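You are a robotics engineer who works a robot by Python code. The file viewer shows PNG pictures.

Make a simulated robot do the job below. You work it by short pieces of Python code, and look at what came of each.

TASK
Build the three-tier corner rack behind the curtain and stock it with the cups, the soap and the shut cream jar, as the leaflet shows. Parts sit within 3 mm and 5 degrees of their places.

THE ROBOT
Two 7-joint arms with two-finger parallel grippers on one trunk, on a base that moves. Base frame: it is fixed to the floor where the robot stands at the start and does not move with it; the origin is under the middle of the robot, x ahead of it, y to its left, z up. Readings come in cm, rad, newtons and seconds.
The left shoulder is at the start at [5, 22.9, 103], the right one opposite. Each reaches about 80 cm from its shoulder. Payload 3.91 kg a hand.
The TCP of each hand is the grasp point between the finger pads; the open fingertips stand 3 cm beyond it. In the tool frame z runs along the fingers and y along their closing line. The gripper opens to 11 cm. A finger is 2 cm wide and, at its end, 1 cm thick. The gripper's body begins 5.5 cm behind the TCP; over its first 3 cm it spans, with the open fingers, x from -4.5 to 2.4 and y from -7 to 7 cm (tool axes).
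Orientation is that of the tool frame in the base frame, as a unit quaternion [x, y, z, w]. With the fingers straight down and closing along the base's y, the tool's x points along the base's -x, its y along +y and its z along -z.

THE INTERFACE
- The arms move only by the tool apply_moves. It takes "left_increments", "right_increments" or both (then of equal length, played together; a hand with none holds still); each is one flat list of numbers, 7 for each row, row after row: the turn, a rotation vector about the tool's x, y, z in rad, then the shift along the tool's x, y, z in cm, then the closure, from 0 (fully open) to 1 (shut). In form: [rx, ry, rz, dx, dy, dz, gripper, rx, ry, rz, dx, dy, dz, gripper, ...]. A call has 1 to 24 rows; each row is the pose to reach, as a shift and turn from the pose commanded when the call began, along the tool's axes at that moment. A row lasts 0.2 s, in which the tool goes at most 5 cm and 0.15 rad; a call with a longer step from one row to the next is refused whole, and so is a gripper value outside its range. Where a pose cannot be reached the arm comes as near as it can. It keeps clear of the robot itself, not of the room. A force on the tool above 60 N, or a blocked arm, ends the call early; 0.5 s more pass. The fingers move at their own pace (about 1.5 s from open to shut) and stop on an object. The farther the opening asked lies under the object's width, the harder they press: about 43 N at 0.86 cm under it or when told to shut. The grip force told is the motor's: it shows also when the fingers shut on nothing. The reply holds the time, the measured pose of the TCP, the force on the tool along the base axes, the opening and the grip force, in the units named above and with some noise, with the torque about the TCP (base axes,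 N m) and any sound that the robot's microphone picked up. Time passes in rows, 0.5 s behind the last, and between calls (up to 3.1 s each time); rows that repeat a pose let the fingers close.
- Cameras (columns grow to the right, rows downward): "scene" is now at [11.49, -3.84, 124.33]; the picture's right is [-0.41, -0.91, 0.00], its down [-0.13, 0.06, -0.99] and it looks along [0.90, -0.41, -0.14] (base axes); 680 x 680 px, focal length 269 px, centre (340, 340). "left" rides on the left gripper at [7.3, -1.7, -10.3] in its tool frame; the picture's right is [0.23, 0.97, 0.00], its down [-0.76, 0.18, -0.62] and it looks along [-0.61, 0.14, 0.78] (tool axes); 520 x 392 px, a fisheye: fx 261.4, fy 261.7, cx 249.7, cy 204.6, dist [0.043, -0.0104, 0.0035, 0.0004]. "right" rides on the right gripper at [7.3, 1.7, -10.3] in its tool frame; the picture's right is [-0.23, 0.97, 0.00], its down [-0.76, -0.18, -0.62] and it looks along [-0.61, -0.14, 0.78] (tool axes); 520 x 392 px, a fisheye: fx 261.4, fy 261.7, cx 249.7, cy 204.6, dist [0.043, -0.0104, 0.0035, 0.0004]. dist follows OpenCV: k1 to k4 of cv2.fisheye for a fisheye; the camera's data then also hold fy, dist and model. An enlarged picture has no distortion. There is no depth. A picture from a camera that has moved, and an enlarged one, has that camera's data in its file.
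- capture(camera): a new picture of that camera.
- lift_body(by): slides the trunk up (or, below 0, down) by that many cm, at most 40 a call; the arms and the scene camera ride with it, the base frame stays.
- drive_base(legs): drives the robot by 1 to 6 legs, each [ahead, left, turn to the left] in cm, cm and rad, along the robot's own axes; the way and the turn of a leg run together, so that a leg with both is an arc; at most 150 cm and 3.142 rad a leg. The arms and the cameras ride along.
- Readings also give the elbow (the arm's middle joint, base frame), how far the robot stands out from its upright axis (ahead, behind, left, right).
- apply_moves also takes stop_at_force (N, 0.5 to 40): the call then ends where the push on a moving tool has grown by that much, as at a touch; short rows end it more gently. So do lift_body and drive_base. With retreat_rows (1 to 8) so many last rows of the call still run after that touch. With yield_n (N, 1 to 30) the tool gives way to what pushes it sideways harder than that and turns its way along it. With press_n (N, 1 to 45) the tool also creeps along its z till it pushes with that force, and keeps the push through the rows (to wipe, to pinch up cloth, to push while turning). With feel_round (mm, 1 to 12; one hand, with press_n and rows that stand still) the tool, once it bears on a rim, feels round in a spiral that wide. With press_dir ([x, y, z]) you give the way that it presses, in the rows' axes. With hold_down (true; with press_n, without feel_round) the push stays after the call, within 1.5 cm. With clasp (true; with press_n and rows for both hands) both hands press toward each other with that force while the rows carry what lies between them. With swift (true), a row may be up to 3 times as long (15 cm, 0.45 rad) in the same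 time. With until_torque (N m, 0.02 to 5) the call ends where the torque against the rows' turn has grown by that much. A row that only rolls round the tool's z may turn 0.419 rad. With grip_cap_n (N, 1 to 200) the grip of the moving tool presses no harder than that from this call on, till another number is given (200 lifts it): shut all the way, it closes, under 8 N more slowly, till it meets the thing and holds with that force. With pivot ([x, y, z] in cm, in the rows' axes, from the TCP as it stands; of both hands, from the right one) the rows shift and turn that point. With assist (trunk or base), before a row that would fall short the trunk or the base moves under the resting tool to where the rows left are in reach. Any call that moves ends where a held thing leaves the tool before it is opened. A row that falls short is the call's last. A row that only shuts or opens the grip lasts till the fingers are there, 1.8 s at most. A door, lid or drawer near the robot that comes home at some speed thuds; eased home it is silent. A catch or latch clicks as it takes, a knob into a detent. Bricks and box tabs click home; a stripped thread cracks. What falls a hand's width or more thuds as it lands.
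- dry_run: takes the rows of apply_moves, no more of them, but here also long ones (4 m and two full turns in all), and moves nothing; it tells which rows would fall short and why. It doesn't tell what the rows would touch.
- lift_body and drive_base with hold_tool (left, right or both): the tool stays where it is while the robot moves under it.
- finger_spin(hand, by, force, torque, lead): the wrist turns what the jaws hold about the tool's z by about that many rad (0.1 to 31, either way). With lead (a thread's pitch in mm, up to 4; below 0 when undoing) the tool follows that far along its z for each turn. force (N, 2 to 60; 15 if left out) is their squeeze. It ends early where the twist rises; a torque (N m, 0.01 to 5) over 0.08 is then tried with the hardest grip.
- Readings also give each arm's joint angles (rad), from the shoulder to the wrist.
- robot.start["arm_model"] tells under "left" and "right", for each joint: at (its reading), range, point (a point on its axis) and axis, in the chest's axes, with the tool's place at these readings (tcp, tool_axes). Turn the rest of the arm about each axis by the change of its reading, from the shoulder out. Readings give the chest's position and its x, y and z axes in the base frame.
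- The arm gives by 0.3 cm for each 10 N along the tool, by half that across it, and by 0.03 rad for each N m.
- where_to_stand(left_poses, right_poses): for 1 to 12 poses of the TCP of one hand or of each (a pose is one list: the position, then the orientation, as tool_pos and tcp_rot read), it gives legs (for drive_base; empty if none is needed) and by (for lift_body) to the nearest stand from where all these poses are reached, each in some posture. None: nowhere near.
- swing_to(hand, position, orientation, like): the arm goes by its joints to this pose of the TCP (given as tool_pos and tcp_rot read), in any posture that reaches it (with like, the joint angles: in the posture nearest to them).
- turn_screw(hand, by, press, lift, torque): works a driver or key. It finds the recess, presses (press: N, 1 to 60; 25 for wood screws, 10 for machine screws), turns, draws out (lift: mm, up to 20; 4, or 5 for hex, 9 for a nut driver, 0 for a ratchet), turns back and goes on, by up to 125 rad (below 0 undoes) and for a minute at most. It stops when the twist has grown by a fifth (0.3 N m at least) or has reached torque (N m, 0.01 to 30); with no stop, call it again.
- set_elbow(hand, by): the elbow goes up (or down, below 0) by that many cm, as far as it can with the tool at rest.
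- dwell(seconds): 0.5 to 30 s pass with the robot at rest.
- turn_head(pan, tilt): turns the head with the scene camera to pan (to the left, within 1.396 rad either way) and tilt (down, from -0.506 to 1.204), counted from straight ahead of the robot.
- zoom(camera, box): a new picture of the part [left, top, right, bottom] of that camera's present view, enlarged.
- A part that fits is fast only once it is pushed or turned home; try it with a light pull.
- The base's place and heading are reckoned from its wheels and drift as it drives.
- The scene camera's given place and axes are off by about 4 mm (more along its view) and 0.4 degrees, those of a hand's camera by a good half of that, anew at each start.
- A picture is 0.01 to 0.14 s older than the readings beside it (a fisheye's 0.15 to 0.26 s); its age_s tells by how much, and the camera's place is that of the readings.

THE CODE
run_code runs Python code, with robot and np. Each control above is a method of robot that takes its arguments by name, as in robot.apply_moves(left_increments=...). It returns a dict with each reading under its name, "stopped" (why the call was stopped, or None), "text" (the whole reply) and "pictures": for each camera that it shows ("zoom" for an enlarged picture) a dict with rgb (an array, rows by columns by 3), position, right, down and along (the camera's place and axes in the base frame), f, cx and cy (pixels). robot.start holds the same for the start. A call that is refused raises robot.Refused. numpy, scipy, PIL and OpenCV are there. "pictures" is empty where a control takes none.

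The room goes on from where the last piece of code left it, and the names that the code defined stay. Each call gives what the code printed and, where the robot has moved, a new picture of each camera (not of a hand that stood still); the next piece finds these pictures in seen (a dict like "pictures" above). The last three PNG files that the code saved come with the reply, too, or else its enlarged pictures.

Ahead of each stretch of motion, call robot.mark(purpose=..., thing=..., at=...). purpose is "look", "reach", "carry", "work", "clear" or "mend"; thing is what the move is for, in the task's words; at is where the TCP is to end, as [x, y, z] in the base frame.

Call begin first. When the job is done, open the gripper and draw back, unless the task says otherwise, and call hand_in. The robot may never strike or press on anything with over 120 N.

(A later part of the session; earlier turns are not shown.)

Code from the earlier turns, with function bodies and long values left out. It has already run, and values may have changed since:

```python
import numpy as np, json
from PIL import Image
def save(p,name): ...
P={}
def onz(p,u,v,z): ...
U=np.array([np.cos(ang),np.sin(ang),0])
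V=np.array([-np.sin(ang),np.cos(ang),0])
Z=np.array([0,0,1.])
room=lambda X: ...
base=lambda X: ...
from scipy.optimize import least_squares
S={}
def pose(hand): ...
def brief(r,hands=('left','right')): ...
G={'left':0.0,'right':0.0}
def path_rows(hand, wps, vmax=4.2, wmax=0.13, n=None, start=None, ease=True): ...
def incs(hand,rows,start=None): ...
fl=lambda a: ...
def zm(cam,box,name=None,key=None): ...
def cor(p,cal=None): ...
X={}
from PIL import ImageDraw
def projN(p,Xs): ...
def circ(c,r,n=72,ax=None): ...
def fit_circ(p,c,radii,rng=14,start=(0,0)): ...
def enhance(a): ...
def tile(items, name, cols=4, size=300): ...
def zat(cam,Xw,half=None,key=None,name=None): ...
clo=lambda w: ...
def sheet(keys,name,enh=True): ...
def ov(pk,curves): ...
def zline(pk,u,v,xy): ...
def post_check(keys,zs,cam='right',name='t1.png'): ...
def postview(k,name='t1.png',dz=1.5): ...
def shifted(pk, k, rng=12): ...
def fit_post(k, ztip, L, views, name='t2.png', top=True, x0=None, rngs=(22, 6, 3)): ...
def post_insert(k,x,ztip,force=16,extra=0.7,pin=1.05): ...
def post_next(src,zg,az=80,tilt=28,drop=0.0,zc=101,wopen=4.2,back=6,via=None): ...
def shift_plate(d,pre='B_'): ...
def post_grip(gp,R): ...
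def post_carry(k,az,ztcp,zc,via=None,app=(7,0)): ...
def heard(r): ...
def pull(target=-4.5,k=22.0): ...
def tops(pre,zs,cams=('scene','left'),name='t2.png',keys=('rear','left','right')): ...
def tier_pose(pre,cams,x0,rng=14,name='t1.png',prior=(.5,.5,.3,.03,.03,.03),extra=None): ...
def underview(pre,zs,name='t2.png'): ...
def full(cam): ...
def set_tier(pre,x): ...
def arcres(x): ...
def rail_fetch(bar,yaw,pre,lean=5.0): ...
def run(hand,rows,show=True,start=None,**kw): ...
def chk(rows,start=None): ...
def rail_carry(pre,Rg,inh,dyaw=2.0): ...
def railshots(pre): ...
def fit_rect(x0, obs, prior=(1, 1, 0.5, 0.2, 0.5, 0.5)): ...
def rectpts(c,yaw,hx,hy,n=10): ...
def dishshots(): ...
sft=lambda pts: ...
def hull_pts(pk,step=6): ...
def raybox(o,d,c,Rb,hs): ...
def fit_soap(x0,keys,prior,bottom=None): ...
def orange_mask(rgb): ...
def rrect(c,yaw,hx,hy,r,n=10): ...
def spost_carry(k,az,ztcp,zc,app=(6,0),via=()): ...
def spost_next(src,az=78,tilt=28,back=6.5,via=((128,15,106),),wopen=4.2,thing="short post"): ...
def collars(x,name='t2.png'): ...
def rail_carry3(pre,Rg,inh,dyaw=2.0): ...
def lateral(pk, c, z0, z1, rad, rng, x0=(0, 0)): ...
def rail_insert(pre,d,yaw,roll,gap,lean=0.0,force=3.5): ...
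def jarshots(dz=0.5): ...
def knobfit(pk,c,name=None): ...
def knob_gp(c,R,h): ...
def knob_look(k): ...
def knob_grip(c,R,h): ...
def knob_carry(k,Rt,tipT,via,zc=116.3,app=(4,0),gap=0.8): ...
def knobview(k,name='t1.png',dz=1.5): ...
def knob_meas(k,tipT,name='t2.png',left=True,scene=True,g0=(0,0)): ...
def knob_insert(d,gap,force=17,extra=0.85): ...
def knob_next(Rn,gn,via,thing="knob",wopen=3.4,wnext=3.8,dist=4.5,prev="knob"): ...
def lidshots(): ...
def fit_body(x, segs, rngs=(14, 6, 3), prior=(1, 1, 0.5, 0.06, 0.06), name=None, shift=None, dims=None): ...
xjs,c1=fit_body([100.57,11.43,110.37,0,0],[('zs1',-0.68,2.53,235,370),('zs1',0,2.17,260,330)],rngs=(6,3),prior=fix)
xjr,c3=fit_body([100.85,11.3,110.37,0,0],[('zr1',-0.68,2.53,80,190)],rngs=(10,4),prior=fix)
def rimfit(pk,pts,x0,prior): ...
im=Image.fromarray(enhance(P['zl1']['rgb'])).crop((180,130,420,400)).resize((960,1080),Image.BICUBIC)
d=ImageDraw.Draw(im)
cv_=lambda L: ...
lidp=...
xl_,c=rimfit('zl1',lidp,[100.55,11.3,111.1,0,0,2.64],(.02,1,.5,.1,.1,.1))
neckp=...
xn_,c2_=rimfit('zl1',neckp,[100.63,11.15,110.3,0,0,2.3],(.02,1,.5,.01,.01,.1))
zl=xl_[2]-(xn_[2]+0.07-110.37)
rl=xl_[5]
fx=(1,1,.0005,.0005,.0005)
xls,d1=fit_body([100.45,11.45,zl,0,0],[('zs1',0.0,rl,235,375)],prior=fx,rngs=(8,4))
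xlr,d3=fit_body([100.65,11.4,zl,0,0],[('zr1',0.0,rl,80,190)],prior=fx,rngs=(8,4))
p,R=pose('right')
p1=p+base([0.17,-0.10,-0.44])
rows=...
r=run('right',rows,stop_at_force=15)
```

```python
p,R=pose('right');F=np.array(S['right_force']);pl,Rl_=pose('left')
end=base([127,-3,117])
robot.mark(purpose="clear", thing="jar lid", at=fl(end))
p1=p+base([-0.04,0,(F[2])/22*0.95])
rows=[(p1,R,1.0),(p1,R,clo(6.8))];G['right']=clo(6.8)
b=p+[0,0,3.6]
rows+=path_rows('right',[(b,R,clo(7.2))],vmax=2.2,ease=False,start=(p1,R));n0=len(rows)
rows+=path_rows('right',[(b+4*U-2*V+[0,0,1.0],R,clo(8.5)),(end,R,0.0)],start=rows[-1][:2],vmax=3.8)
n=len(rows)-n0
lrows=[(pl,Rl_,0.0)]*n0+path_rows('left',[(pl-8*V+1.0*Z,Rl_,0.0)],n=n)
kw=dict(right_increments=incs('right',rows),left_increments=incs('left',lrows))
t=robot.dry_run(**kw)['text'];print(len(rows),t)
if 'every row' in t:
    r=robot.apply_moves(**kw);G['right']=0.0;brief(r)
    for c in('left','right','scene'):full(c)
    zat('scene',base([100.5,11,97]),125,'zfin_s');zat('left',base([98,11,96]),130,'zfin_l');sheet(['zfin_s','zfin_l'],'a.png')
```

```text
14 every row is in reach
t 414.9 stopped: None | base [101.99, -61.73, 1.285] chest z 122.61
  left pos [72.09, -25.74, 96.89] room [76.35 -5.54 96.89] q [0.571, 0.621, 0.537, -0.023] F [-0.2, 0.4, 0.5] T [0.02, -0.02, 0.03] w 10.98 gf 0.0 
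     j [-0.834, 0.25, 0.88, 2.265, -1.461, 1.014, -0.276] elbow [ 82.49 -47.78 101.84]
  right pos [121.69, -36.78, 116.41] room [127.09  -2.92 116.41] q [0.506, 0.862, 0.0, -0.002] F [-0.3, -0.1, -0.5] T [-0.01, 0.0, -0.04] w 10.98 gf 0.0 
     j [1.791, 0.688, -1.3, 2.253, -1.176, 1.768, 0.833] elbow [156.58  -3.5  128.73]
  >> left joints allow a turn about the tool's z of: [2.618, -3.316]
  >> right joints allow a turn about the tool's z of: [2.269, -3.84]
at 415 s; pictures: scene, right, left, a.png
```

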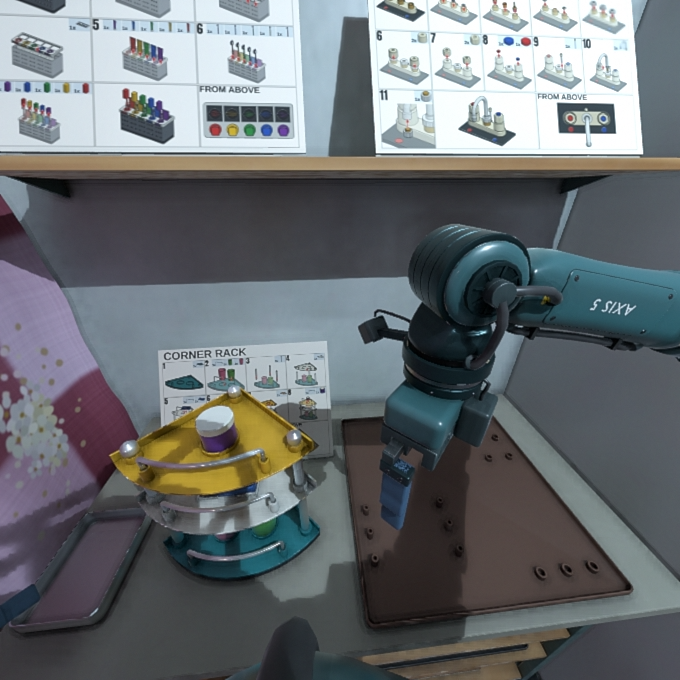

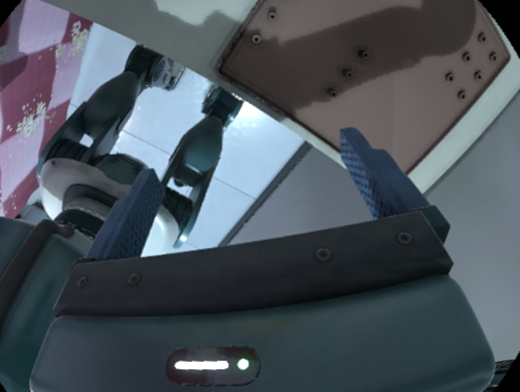

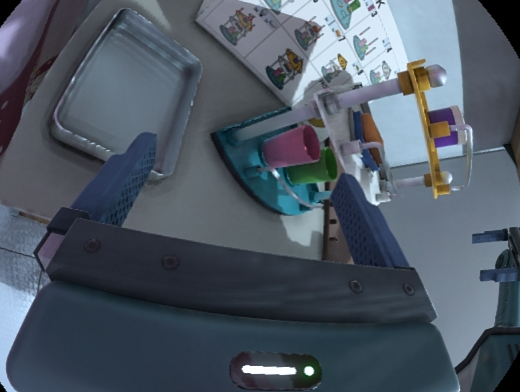

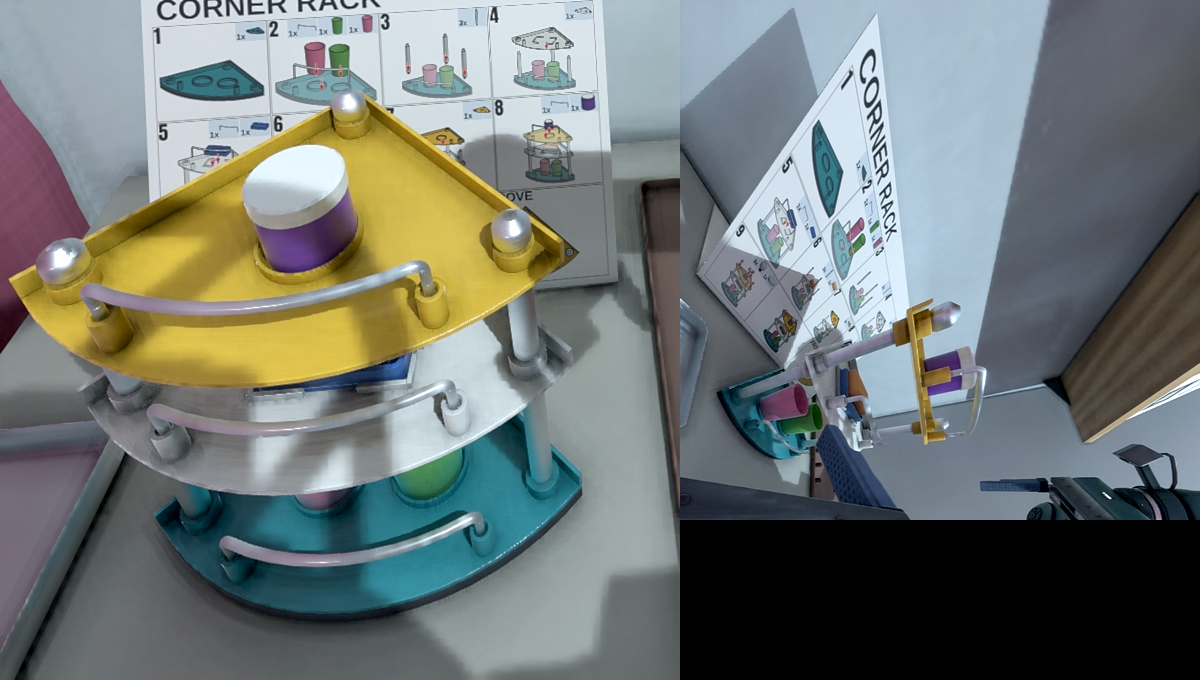

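```python
zat('left',base([98,10,86]),48,'f1');zat('left',base([97,10,98]),44,'f2');zat('left',base([96,10,107]),44,'f3')
W=Image.new('RGB',(1560,520))
for i,k in enumerate(('f1','f2','f3')): W.paste(Image.fromarray(enhance(P[k]['rgb'])).rotate(90),(i*520,0))
W.save('a.png')
zat('scene',base([100.5,8,83]),56,'f4');zat('scene',base([100.5,11,108]),42,'f5');sheet(['f4','f5'],'b.png')
zm('left',[205,5,325,105],None,'f6');Image.fromarray(enhance(P['f6']['rgb'])).rotate(45,expand=True,resample=Image.BICUBIC).resize((1000,1000)).save('c.png')
xl_,_=fit_body([100.6,11.4,109.7,0,0],[('f5',0.0,2.66,235,375),('f5',1.05,2.55,20,200)],prior=(1,1,.0005,.0005,.0005),rngs=(10,4))
xr_,_=fit_body([100.45,11.4,106.3,0,0],[('f5',0.0,2.98,200,350)],prior=(1,1,.0005,.0005,.0005),rngs=(6,3))
ob=[]
for k in('left','right','rear'):
    c=X['T_'+k]+2.0*Z;z=zat('scene',c,20);px,o,s,cv=fit_circ(z,c,[0.4],rng=25);print('knob',k,(room(onz(cor(z),*px,c[2]))-room(c)).round(2),round(s,2))
```

```text
body [100.57  11.42 109.7 ] tilt [ 0. -0.] cost 34.8
body [100.41  11.45 106.3 ] tilt [-0. -0.] cost 1.3
knob left [-0.06  0.13  0.  ] 0.68
knob right [-0.05  0.07  0.  ] 1.04
knob rear [-0.01  0.09  0.  ] 0.87
at 415 s; pictures: a.png, b.png, c.png
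```

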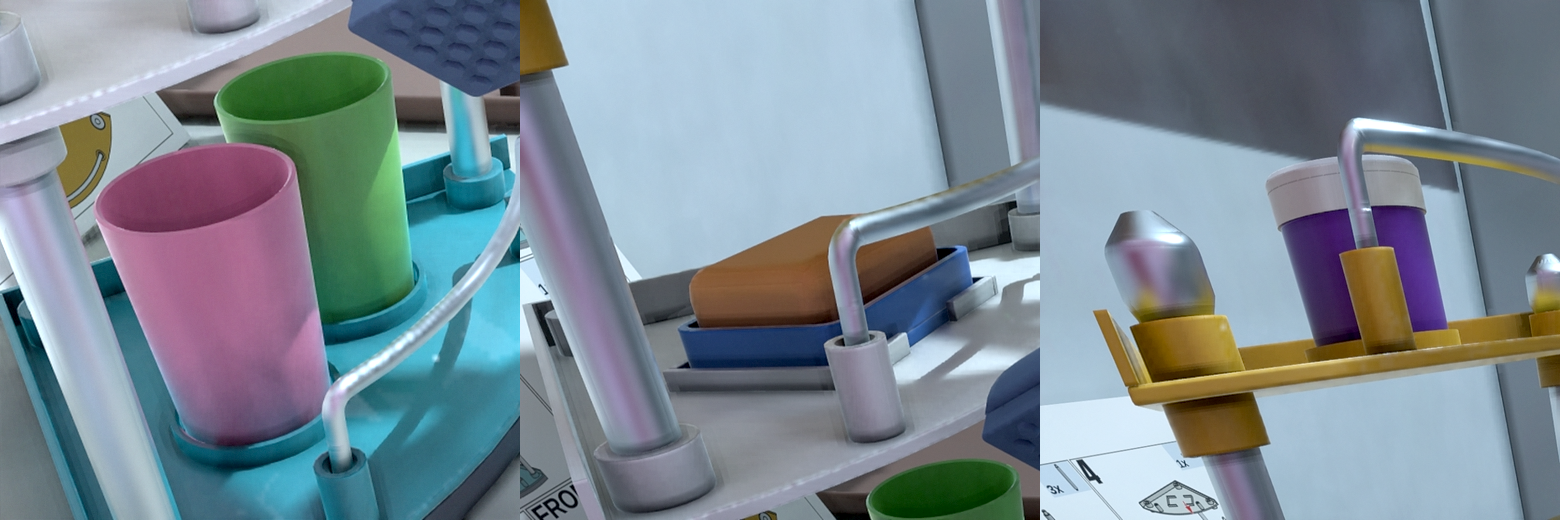

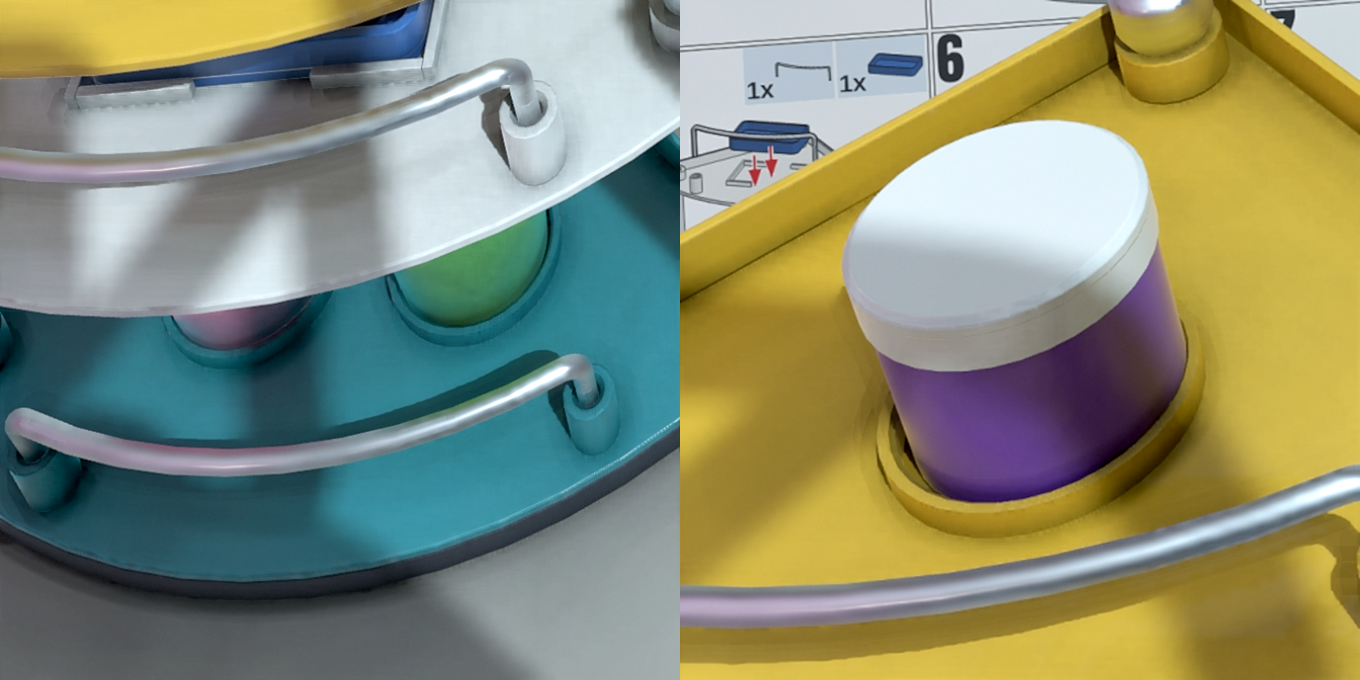

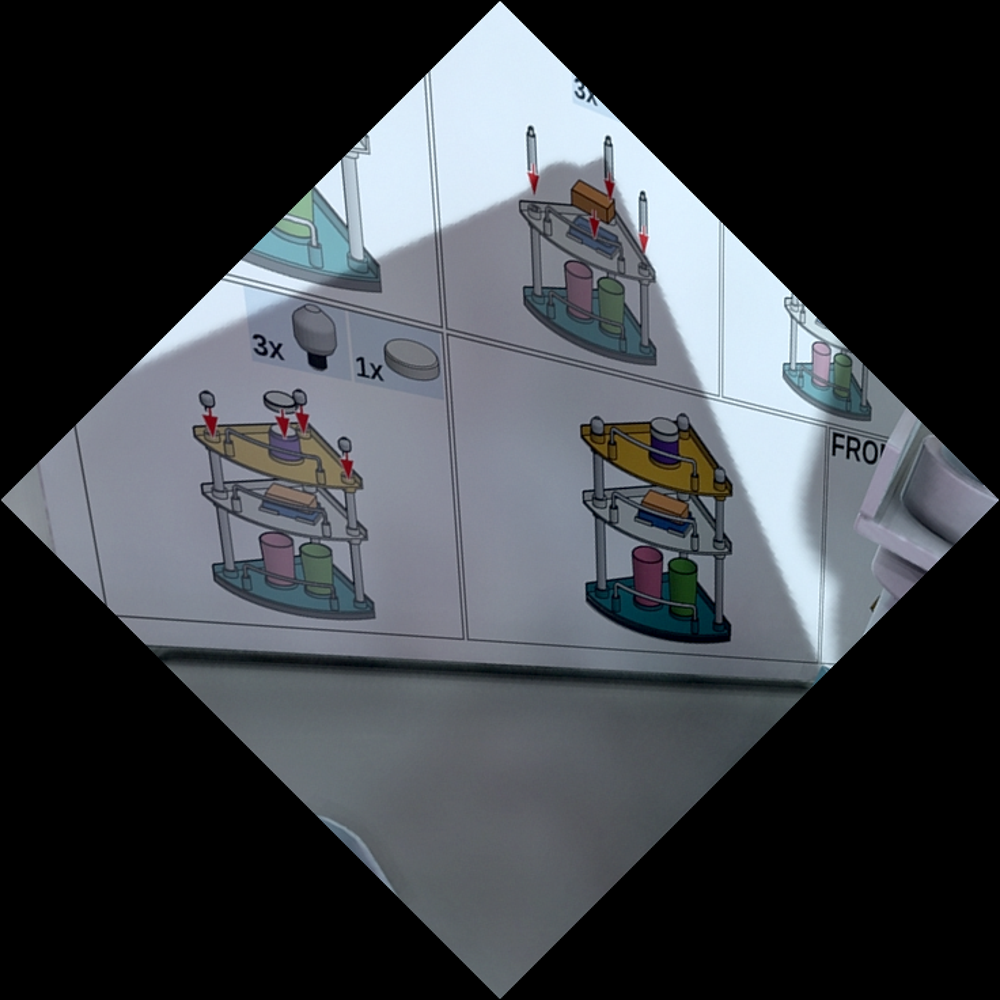

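Request:
hand_in()

```text
Handed in.
```

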